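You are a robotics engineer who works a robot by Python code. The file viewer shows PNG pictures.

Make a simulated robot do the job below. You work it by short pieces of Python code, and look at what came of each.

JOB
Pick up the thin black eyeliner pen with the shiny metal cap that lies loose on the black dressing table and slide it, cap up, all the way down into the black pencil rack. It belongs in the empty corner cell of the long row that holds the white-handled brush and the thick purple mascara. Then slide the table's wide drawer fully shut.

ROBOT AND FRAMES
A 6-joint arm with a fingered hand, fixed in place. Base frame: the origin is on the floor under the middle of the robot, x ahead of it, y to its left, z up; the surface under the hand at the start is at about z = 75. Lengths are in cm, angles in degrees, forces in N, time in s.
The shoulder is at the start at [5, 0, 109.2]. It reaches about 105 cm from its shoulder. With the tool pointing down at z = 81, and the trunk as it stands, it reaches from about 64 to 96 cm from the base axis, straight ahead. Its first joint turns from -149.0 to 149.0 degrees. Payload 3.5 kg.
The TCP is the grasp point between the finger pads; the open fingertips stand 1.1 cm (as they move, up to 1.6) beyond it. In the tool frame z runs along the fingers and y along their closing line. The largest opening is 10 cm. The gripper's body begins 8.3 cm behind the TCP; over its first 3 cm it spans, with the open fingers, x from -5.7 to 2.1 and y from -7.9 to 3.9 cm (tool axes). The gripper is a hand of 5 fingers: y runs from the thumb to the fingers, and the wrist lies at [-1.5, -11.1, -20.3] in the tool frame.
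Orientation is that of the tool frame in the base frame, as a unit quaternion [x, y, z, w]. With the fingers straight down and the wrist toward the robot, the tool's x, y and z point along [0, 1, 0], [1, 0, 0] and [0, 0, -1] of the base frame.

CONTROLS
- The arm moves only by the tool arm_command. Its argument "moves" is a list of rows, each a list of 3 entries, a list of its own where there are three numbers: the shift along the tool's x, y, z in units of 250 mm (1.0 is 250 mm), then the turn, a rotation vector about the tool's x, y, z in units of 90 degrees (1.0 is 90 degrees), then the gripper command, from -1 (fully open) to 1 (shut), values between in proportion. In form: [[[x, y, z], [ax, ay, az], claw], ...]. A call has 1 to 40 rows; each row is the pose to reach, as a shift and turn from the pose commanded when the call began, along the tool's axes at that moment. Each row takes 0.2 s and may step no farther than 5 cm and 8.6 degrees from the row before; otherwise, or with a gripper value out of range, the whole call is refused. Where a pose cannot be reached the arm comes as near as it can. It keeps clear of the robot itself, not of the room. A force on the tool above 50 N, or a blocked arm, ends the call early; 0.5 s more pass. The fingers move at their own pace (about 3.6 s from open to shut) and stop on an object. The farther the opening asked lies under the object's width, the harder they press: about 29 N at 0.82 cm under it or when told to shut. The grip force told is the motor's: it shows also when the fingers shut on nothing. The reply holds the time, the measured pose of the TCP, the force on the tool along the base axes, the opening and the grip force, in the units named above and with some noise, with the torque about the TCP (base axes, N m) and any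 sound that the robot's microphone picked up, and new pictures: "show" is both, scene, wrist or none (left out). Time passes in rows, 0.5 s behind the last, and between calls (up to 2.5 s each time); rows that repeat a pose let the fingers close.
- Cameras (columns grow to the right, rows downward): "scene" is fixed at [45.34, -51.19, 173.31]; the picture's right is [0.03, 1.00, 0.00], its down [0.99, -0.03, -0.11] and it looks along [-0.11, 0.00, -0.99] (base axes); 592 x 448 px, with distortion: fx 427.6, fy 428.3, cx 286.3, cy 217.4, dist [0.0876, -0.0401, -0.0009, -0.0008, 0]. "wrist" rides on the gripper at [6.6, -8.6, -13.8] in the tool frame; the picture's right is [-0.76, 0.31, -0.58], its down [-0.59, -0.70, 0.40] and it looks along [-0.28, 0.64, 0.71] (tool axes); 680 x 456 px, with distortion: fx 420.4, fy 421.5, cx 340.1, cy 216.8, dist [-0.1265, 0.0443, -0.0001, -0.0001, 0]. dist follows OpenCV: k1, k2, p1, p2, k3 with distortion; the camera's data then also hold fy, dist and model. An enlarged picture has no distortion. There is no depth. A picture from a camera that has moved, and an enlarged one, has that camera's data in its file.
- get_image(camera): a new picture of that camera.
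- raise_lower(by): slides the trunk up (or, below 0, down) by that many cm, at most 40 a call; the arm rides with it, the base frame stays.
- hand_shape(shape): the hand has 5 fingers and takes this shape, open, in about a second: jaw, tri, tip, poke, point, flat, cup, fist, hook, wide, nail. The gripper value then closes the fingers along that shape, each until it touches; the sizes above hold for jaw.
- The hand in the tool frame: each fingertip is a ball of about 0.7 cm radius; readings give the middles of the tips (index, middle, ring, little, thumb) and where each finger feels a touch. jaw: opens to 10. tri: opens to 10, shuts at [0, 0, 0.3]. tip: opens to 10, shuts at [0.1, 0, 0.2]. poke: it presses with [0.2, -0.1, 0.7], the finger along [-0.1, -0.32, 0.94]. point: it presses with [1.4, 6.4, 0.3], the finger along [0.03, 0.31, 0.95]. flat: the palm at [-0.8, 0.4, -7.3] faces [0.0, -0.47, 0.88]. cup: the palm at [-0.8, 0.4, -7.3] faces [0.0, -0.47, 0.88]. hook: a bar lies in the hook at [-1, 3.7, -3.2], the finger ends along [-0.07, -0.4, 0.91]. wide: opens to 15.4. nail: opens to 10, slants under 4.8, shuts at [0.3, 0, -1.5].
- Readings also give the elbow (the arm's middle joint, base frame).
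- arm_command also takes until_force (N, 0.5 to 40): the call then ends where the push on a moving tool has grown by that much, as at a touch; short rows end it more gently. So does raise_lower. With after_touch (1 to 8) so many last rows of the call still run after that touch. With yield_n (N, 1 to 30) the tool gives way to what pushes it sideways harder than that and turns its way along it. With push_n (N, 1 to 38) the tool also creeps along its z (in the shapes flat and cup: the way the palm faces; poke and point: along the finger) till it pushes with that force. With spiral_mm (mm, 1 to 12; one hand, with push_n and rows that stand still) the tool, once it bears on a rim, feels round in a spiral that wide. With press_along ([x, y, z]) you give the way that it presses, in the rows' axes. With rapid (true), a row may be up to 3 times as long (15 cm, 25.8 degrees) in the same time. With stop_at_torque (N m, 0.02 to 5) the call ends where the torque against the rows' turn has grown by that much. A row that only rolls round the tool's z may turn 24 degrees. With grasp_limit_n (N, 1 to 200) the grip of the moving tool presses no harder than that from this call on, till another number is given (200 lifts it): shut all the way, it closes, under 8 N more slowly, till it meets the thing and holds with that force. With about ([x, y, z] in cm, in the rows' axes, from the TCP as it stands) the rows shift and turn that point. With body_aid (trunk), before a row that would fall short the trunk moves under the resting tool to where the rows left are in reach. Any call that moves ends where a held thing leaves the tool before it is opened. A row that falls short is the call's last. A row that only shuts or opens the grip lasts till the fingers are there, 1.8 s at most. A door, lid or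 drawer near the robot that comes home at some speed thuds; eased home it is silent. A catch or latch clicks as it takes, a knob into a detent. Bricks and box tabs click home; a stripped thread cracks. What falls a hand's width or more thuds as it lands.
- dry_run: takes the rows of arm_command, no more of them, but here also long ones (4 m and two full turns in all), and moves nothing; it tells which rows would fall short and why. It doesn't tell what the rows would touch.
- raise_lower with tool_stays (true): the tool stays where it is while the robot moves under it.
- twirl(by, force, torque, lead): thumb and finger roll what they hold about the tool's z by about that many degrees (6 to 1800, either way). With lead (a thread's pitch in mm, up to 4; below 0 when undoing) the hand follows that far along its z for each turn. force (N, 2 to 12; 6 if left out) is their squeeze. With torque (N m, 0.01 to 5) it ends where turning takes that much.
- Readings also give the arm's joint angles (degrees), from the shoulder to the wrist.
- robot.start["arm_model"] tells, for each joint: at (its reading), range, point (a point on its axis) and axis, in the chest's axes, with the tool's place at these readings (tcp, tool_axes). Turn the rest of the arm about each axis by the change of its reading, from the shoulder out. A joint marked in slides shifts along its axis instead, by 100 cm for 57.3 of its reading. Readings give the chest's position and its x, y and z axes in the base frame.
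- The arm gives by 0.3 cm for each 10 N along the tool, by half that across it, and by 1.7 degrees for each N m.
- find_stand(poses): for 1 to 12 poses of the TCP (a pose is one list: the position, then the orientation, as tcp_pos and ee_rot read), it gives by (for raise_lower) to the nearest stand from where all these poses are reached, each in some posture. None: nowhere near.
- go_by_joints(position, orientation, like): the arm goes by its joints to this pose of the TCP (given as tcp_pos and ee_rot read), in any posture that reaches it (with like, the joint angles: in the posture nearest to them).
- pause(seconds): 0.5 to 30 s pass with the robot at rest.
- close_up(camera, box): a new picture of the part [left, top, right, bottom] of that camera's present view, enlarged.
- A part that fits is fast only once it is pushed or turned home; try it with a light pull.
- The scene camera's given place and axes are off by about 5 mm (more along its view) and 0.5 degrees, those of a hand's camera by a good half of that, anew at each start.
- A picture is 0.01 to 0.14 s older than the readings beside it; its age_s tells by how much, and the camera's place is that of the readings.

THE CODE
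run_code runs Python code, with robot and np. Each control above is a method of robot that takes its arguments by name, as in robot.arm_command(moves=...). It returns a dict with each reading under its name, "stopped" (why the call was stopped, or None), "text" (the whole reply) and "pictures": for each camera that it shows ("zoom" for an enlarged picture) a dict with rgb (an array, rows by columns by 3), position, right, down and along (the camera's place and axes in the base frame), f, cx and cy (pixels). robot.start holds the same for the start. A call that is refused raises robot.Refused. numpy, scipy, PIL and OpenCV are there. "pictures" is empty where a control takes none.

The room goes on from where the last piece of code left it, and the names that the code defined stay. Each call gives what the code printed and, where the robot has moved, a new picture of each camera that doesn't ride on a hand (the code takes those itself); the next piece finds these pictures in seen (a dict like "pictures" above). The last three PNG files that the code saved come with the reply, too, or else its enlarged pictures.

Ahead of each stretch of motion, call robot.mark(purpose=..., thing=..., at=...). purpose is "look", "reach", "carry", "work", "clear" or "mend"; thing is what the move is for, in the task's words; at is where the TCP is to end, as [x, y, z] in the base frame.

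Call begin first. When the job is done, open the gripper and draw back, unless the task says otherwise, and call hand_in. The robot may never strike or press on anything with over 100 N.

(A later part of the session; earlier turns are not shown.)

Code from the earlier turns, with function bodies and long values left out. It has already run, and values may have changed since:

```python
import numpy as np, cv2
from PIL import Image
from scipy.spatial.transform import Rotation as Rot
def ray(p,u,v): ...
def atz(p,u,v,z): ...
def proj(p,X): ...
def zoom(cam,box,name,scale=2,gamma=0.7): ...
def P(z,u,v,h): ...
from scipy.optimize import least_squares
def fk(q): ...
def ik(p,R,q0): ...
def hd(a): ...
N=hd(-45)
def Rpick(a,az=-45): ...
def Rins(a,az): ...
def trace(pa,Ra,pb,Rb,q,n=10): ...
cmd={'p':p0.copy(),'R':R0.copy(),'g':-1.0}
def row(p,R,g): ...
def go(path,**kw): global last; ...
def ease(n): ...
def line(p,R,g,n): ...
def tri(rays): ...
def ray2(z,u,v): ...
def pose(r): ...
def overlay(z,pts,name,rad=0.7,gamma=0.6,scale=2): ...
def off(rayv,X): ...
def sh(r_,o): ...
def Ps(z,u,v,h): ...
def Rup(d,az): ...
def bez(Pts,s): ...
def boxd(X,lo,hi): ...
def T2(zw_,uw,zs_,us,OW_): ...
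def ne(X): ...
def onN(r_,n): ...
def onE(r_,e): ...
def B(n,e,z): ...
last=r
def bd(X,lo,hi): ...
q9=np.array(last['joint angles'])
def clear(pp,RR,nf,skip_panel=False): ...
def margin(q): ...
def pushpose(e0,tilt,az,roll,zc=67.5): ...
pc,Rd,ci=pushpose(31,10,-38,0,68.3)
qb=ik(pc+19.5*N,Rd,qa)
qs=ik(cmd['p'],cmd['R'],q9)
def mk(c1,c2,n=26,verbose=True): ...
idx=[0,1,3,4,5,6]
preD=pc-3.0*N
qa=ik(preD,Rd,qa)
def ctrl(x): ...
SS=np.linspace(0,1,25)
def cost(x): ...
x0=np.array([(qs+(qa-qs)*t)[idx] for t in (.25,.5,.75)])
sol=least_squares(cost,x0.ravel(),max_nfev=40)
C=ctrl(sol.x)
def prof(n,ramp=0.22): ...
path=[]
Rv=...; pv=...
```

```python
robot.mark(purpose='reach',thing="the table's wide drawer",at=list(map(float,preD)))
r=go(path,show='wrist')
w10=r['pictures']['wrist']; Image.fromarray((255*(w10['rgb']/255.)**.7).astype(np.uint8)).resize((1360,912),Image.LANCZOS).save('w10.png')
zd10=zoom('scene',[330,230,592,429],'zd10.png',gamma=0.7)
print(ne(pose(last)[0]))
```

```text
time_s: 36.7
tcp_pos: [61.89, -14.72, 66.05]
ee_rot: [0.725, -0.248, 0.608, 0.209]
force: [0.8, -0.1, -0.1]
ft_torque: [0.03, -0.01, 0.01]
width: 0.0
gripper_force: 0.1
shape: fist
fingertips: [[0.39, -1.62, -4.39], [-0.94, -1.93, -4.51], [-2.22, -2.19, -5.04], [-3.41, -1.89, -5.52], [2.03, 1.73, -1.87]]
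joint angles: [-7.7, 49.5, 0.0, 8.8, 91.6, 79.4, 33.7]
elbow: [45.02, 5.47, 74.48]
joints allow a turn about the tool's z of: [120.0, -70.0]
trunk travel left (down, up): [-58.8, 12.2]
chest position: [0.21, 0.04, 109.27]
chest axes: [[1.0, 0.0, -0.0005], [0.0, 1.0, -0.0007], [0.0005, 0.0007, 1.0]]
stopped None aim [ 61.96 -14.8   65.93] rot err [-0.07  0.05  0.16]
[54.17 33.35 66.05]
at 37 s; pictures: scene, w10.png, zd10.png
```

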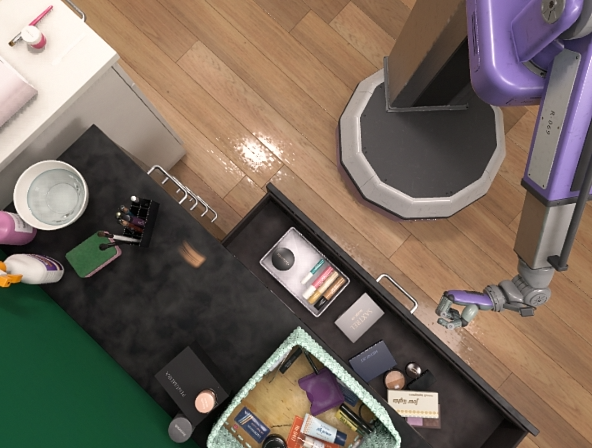

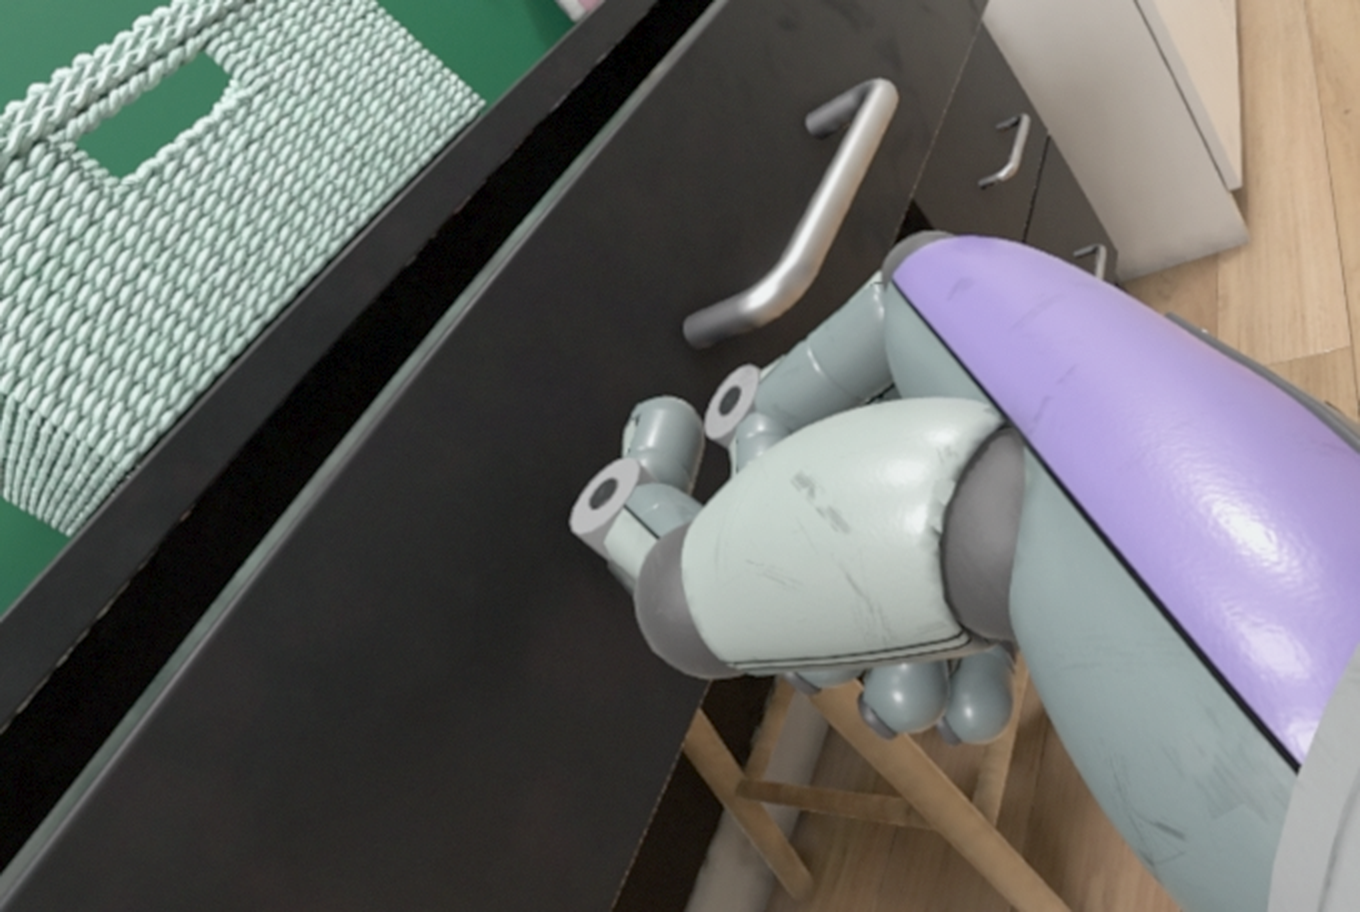

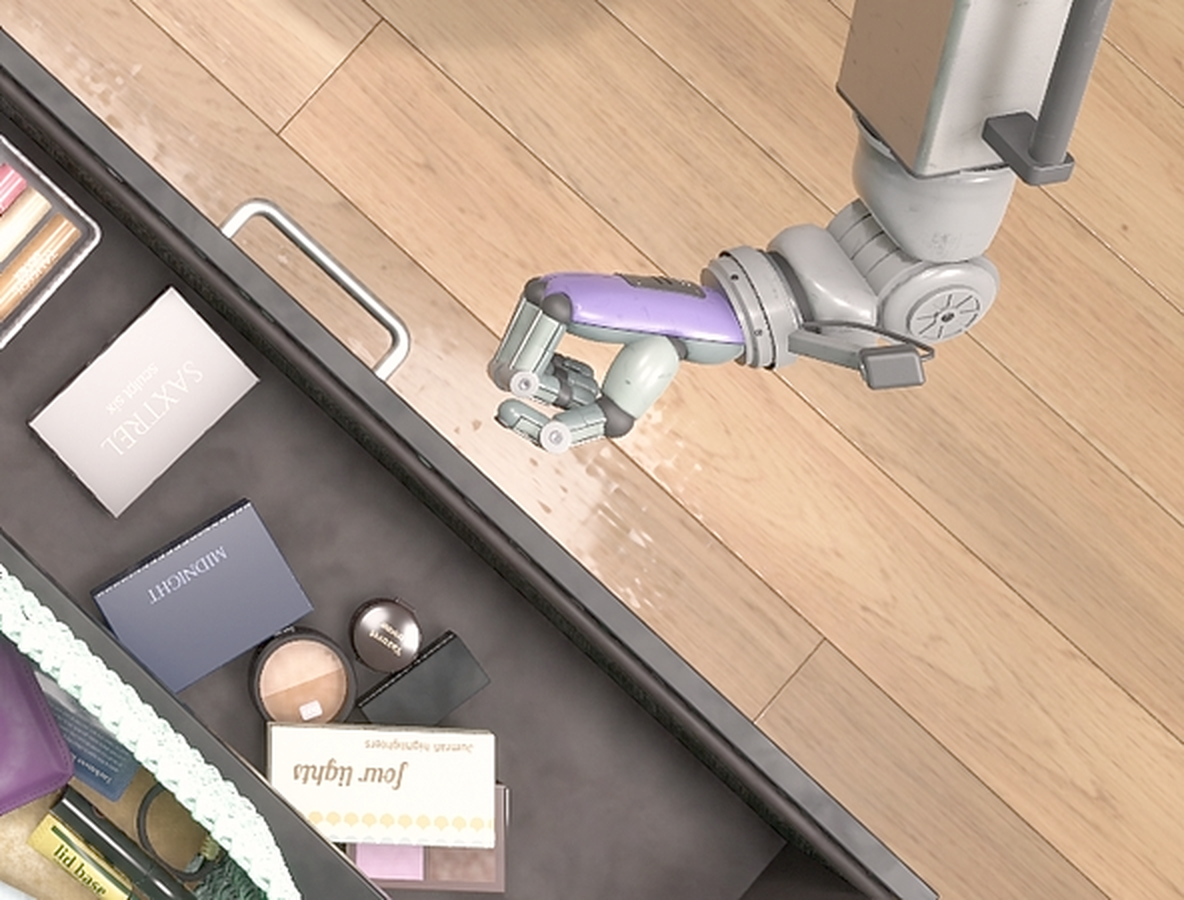

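```python
robot.mark(purpose='work',thing="the table's wide drawer",at=list(map(float,pc+18.7*N)))
p_=cmd['p'].copy()
r=go([(p_+18.5*s*N,Rd,1.0) for s in prof(26,0.3)],show='wrist')
print(ne(pose(last)[0]),ne(np.array(last['force'])))
w11=r['pictures']['wrist']; Image.fromarray((255*(w11['rgb']/255.)**.7).astype(np.uint8)).resize((1360,912),Image.LANCZOS).save('w11.png')
zd11=zoom('scene',[290,280,512,448],'zd11.png',gamma=0.7)
```

```text
time_s: 42.3
tcp_pos: [75.09, -27.78, 65.96]
ee_rot: [0.725, -0.249, 0.608, 0.21]
force: [-1.1, 2.0, -0.6]
ft_torque: [-0.04, -0.06, -0.04]
width: 0.0
gripper_force: 0.2
shape: fist
fingertips: [[0.2, -1.51, -4.35], [-0.94, -1.93, -4.51], [-2.22, -2.19, -5.04], [-3.41, -1.89, -5.52], [1.9, 1.87, -1.71]]
touch: [-, -, -, -, [2.36, 2.18, -1.11]]
joint angles: [6.2, 56.1, 0.0, 14.8, 85.0, 68.3, 27.4]
elbow: [57.65, -5.76, 73.59]
joints allow a turn about the tool's z of: [100.0, -220.0]
trunk travel left (down, up): [-58.8, 12.2]
chest position: [0.23, 0.01, 109.27]
chest axes: [[1.0, 0.0, -0.0007], [0.0, 1.0, -0.0005], [0.0007, 0.0005, 1.0]]
stopped None aim [ 75.05 -27.88  65.93] rot err [-0.08  0.06  0.01]
[72.74 33.45 65.96] [-2.19  0.64 -0.6 ]
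at 42 s; pictures: scene, w11.png, zd11.png
```

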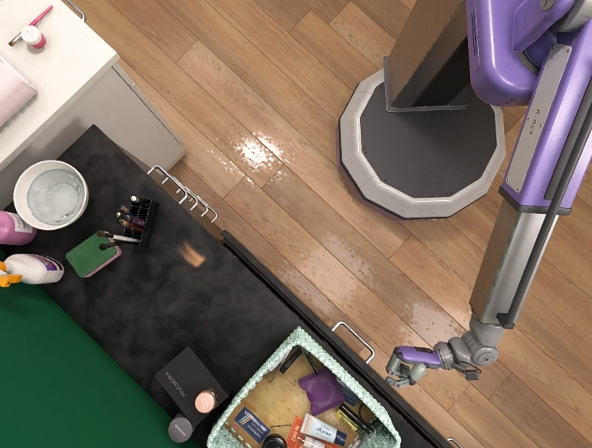

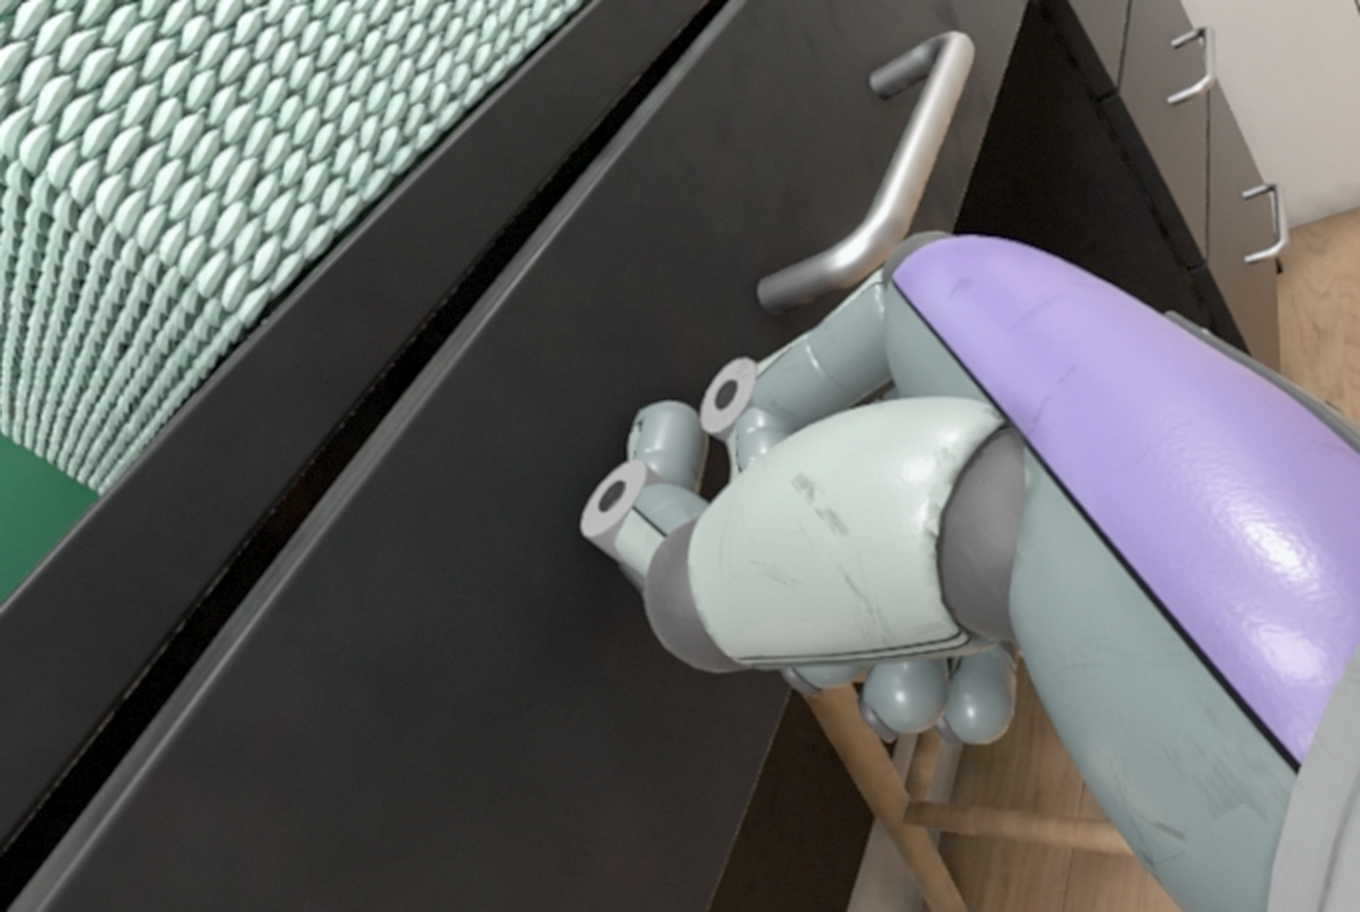

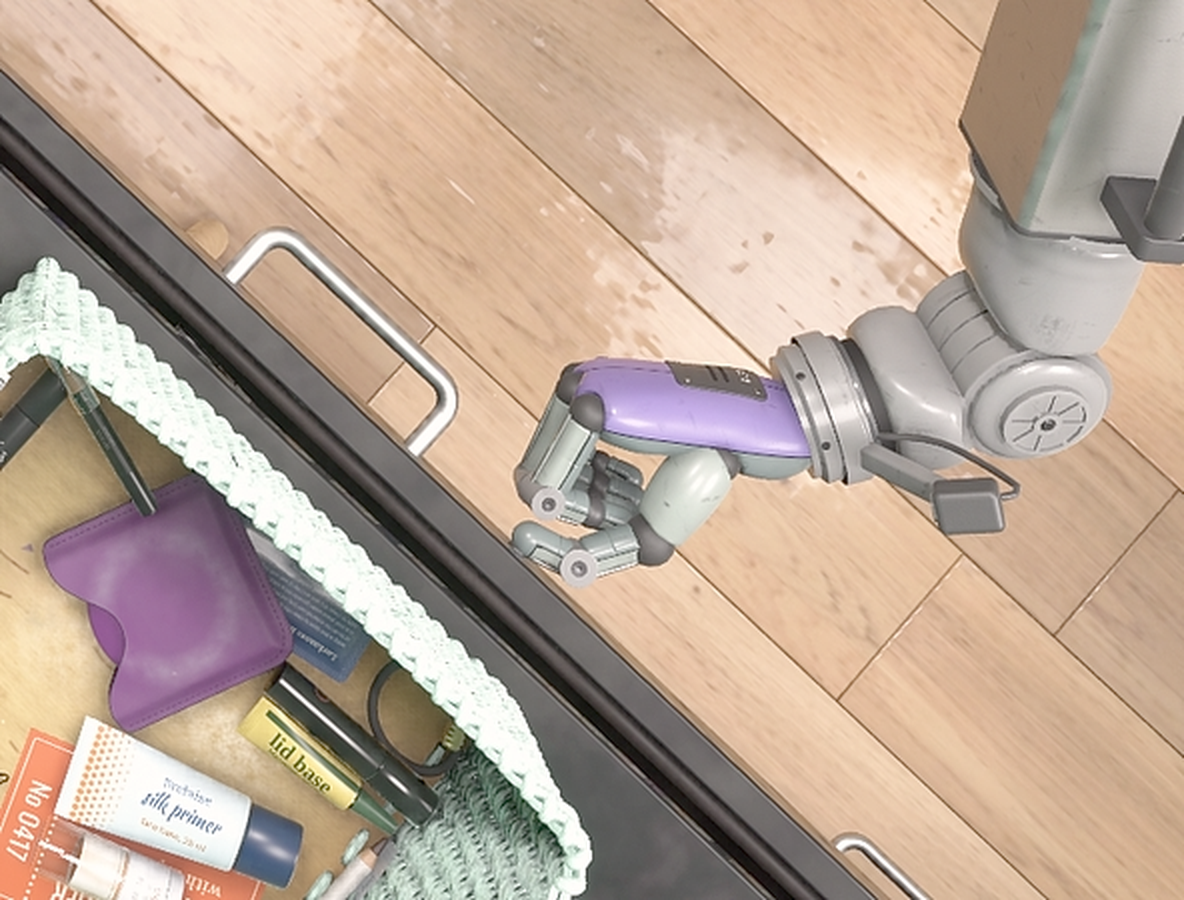

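```python
p_=cmd['p'].copy()
ds=[0.4,0.8,1.2,1.6,2.0,2.35,2.65,2.9]+list(np.arange(3.1,5.4,0.2))
r=go([(p_+d*N,Rd,1.0) for d in ds],until_force=10,show='wrist')
print(ne(pose(last)[0]),ne(np.array(last['force'])))
w12=r['pictures']['wrist']; Image.fromarray((255*(w12['rgb']/255.)**.7).astype(np.uint8)).resize((1360,912),Image.LANCZOS).save('w12.png')
zd12=zoom('scene',[290,280,512,448],'zd12.png',gamma=0.7)
ze12=zoom('scene',[175,195,275,270],'ze12.png',gamma=0.6)
```

```text
time_s: 45.9
tcp_pos: [77.53, -30.12, 65.83]
ee_rot: [0.722, -0.25, 0.61, 0.212]
force: [-3.9, 3.2, -0.6]
ft_torque: [-0.08, -0.15, -0.13]
width: 0.0
gripper_force: 0.1
shape: fist
fingertips: [[0.32, -1.49, -4.39], [-0.94, -1.93, -4.51], [-2.22, -2.19, -5.04], [-3.41, -1.89, -5.52], [1.9, 1.75, -1.79]]
touch: [-, -, -, -, [2.2, 2.06, -1.1]]
joint angles: [8.0, 57.2, 0.0, 16.1, 84.1, 67.0, 26.7]
elbow: [60.1, -7.76, 73.51]
joints allow a turn about the tool's z of: [100.0, -220.0]
trunk travel left (down, up): [-58.7, 12.3]
chest position: [0.23, 0.01, 109.28]
chest axes: [[1.0, -0.0004, -0.0007], [0.0004, 1.0, -0.0006], [0.0007, 0.0006, 1.0]]
heard: thud
stopped in row 15: the force on the tool changed by as much as was asked; the commanded pose now lies on the row's line, as far along as the tool got
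stopped stopped in row 15: the force on the tool changed by as much as was asked; the commanded pose now lies on the row's line, as far along as the tool got aim [ 78.79 -31.63  65.93] rot err [-0.3  -0.28 -0.25]
[76.12 33.52 65.83] [-5.02 -0.49 -0.6 ]
at 47 s; pictures: scene, w12.png, zd12.png, ze12.png
```

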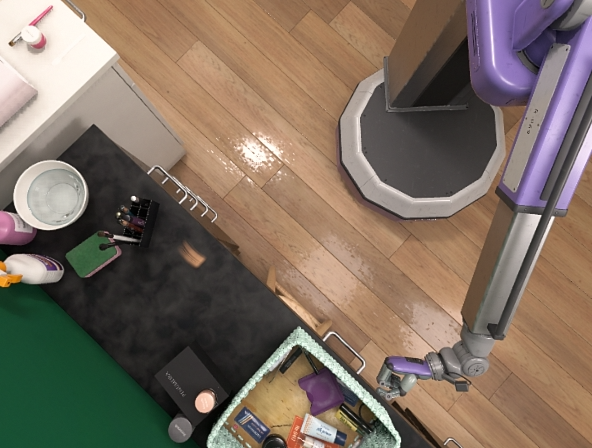

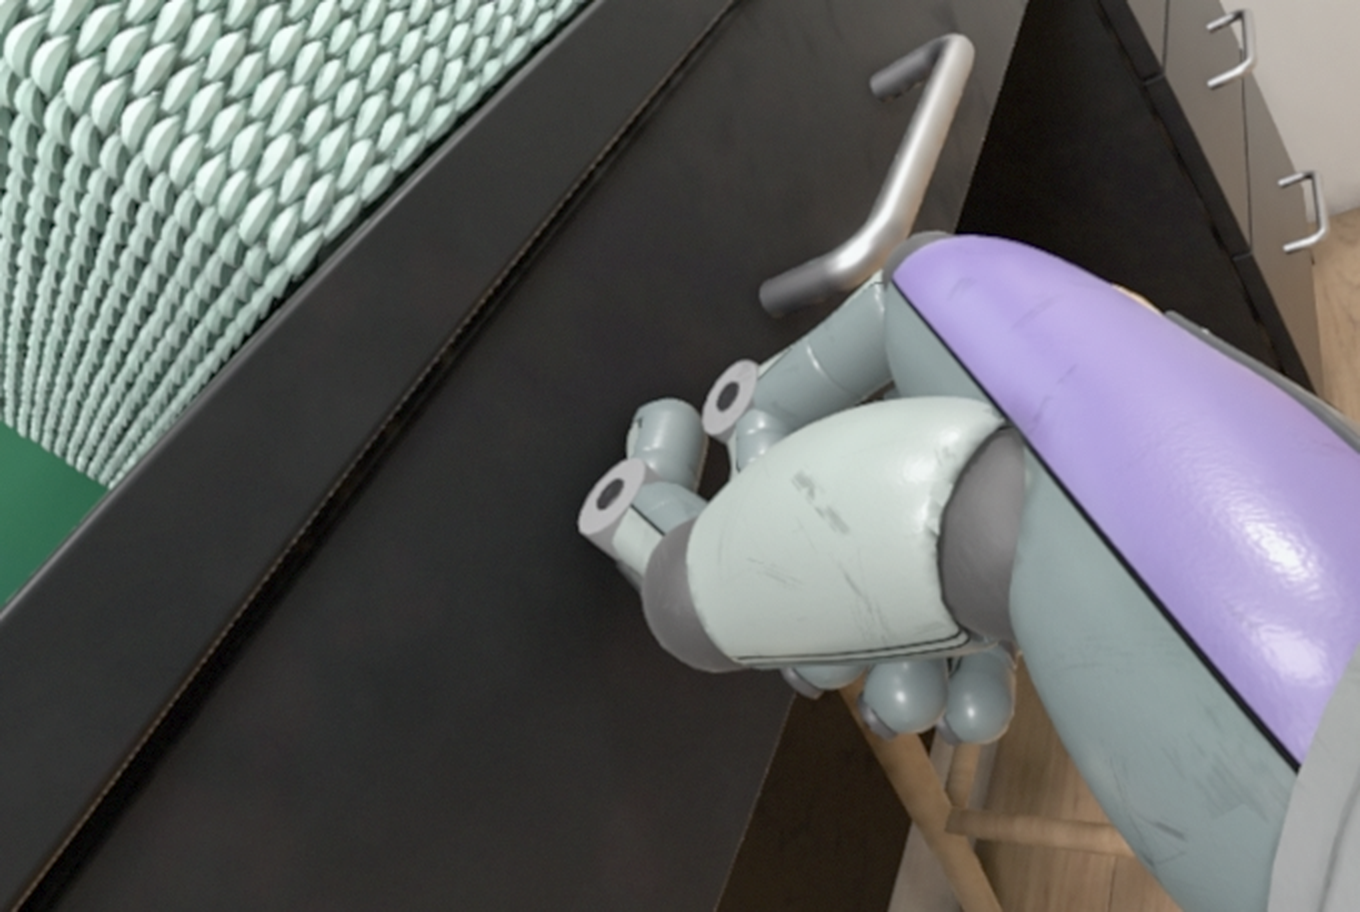

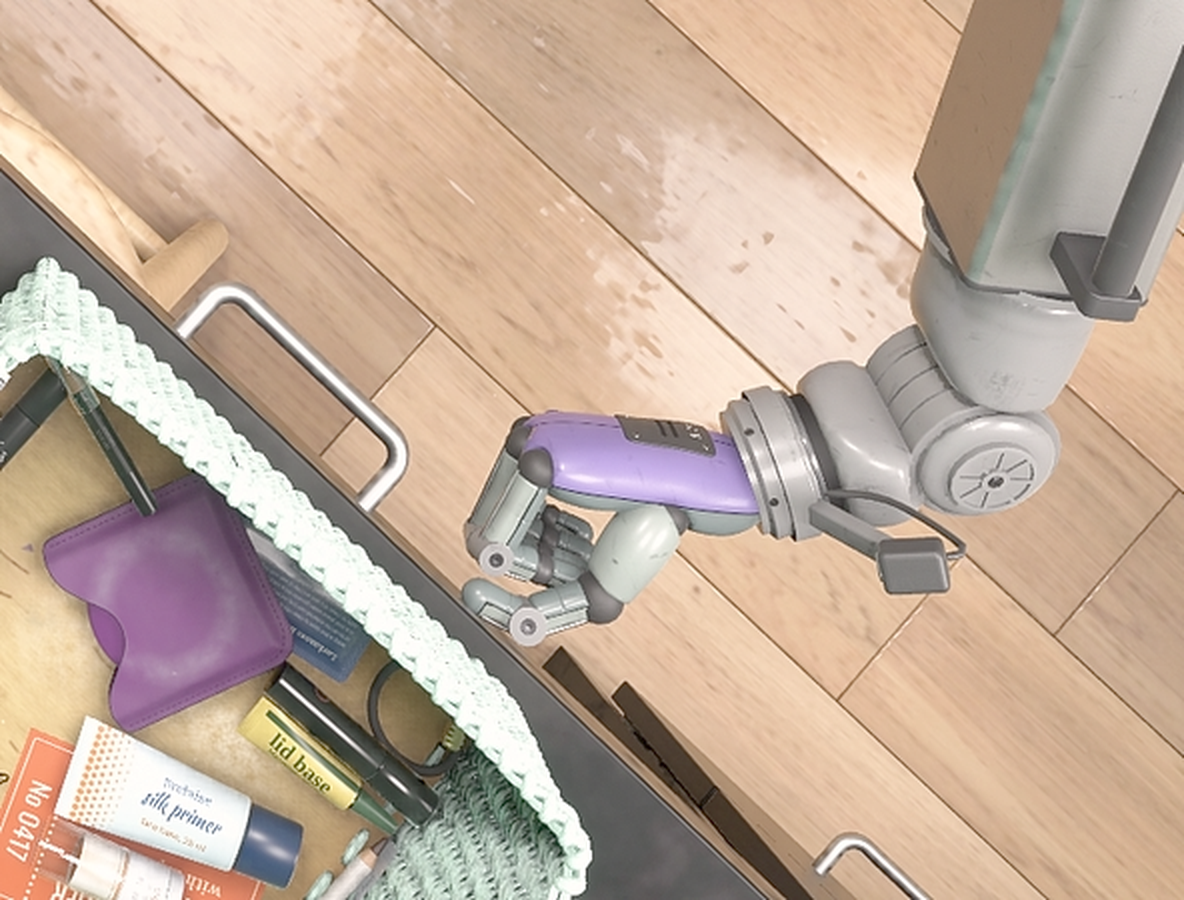

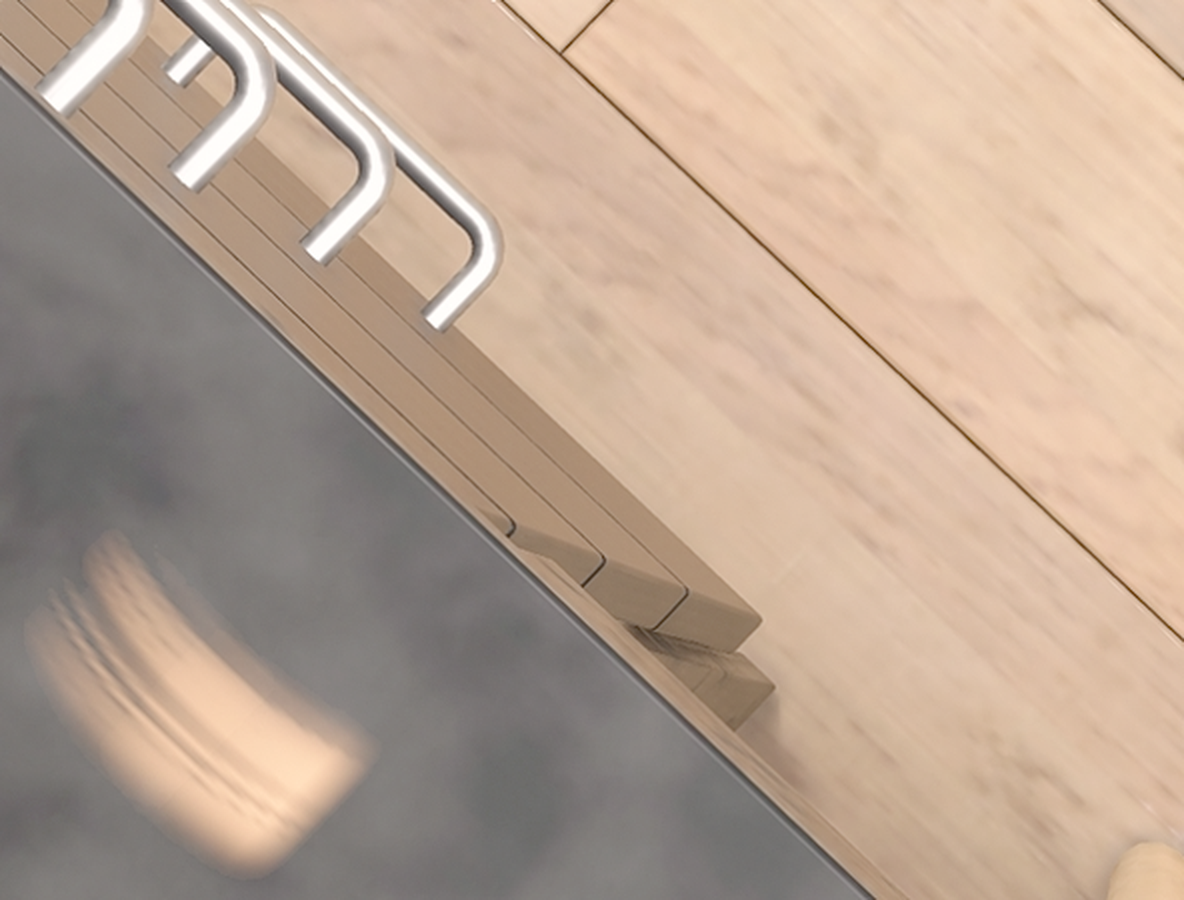

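```python
cmd['R']=Rd.copy()
endp=cmd['p']-14*N+np.array([0,0,8.])
robot.mark(purpose='clear',thing="the table's wide drawer",at=list(map(float,endp)))
p_=cmd['p'].copy()
r=go([(bez([p_,p_-8*N,endp],s),Rd,-1.0) for s in ease(9)])
r=robot.hand_shape(shape='jaw'); print(r['text']); last=r
w13=robot.get_image(camera='wrist')['pictures']['wrist']; Image.fromarray((255*(w13['rgb']/255.)**.7).astype(np.uint8)).resize((1360,912),Image.LANCZOS).save('w13.png')
zs13=zoom('scene',[95,185,194,260],'zs13.png',gamma=0.6)
ze13=zoom('scene',[175,195,275,270],'ze13.png',gamma=0.6)
zd13=robot.close_up(camera='scene',box=[290,280,512,448])['pictures']['zoom']
g=lambda z: cv2.cvtColor(z['rgb'],cv2.COLOR_RGB2GRAY).astype(np.float32)[135:260,85:210]
print('handle shift px',cv2.phaseCorrelate(g(zd12),g(zd13)), np.abs(g(zd12)-g(zd13)).mean())
```

```text
time_s: 49.2
tcp_pos: [67.52, -20.52, 73.86]
ee_rot: [0.724, -0.249, 0.609, 0.209]
force: [0.4, 0.0, 0.3]
ft_torque: [0.04, -0.03, -0.01]
width: 0.0
gripper_force: 0.1
shape: fist
fingertips: [[0.32, -1.49, -4.39], [-0.94, -1.93, -4.51], [-2.22, -2.19, -5.04], [-3.41, -1.89, -5.52], [2.04, 1.53, -1.82]]
joint angles: [-0.6, 58.0, 0.0, 8.6, 89.4, 73.9, 25.1]
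elbow: [49.99, 0.34, 81.26]
joints allow a turn about the tool's z of: [110.0, -210.0]
trunk travel left (down, up): [-58.7, 12.3]
chest position: [0.22, 0.02, 109.27]
chest axes: [[1.0, 0.0, -0.0007], [0.0, 1.0, -0.0006], [0.0007, 0.0006, 1.0]]
stopped None aim [ 67.63 -20.22  73.83] rot err [-0.05 -0.12  0.07]
time_s: 50.1
tcp_pos: [67.52, -20.56, 73.9]
ee_rot: [0.724, -0.248, 0.609, 0.209]
force: [0.9, 0.0, -0.4]
ft_torque: [-0.01, 0.0, 0.01]
width: 9.22
gripper_force: 0.1
shape: jaw
fingertips: [[0.62, 5.18, 0.15], [-1.1, 4.9, 0.46], [-2.66, 5.0, 0.16], [-4.4, 4.72, -1.65], [0.3, -5.67, 0.19]]
joint angles: [-0.6, 58.1, 0.0, 8.6, 89.3, 73.9, 25.2]
elbow: [49.99, 0.34, 81.26]
trunk travel left (down, up): [-58.7, 12.3]
chest position: [0.22, 0.02, 109.27]
chest axes: [[1.0, 0.0, -0.0007], [0.0, 1.0, -0.0006], [0.0007, 0.0006, 1.0]]
handle shift px ((0.5069725673441141, 0.484408818838304), 0.9965648514556885) 4.233152
at 50 s; pictures: scene, w13.png, zs13.png, ze13.png
```

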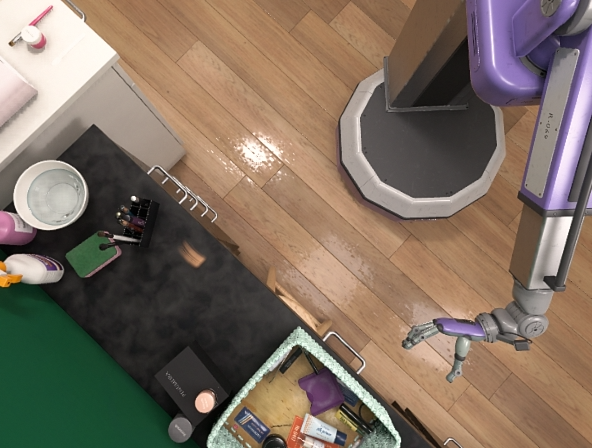

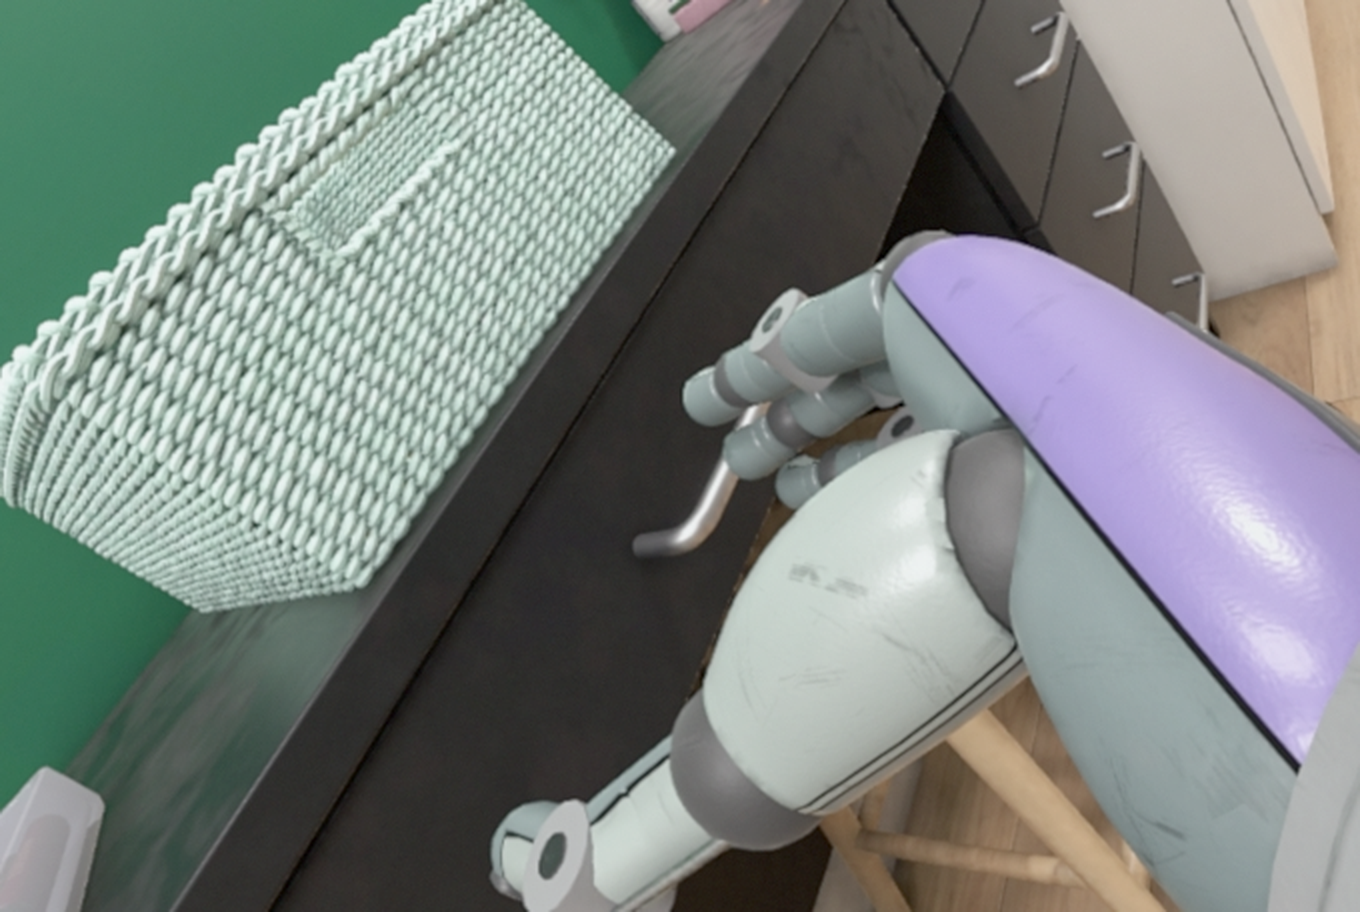

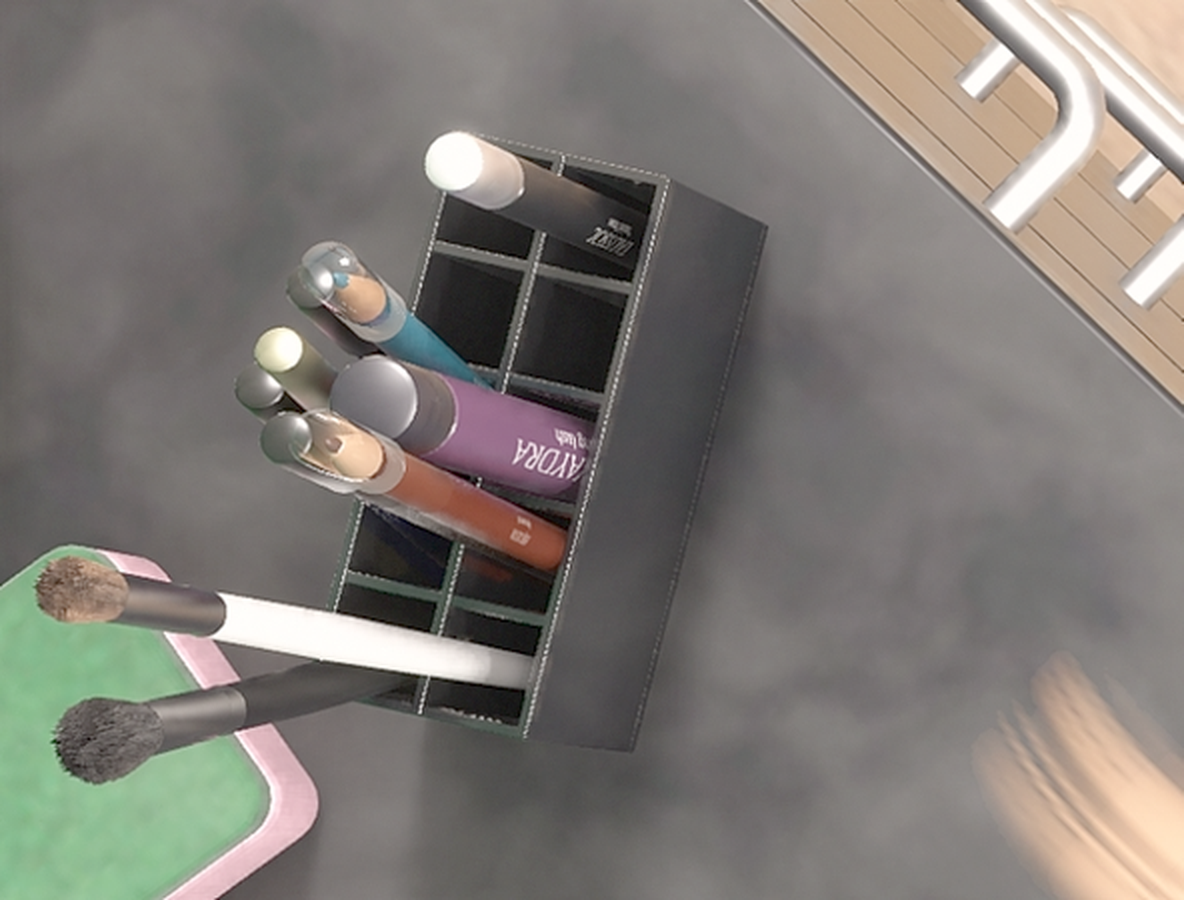

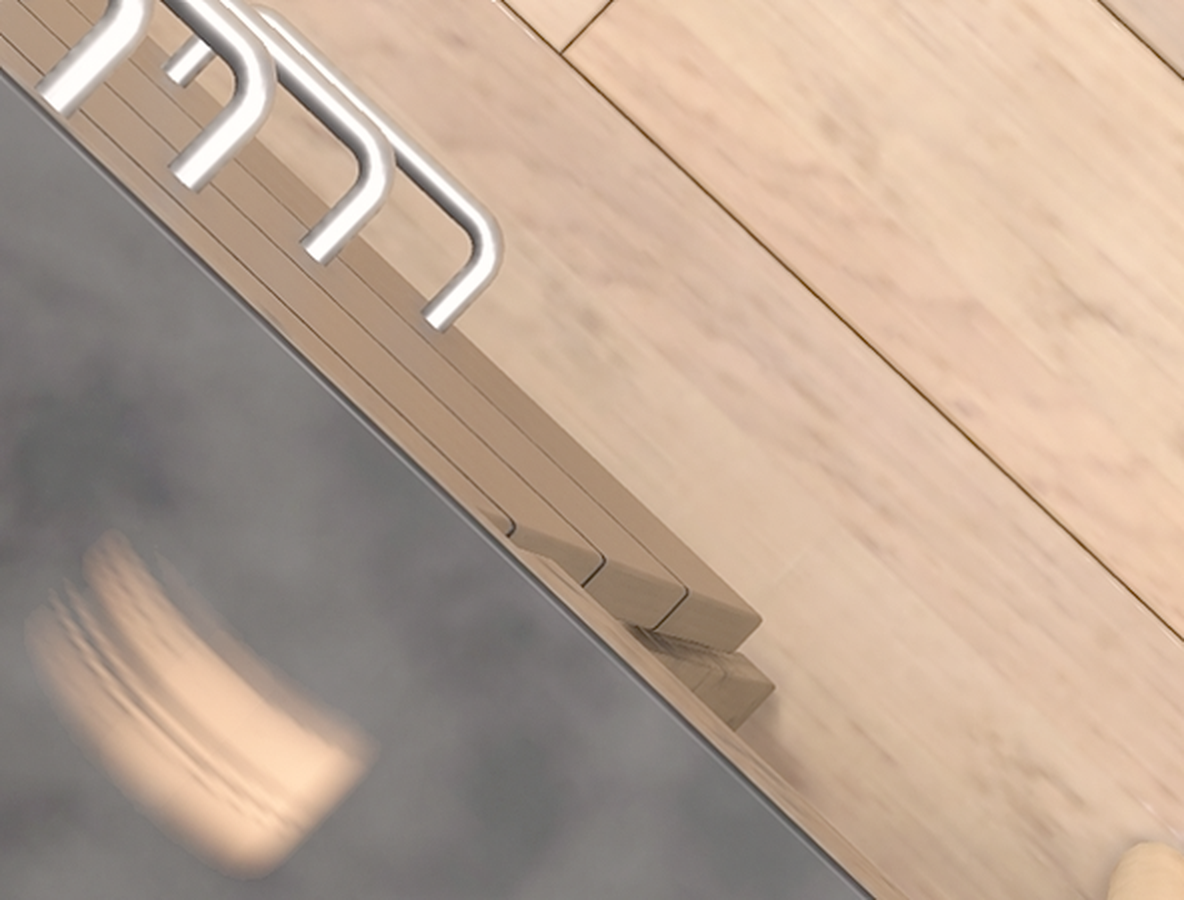

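Request:
hand_in()

```text
Handed in.
```

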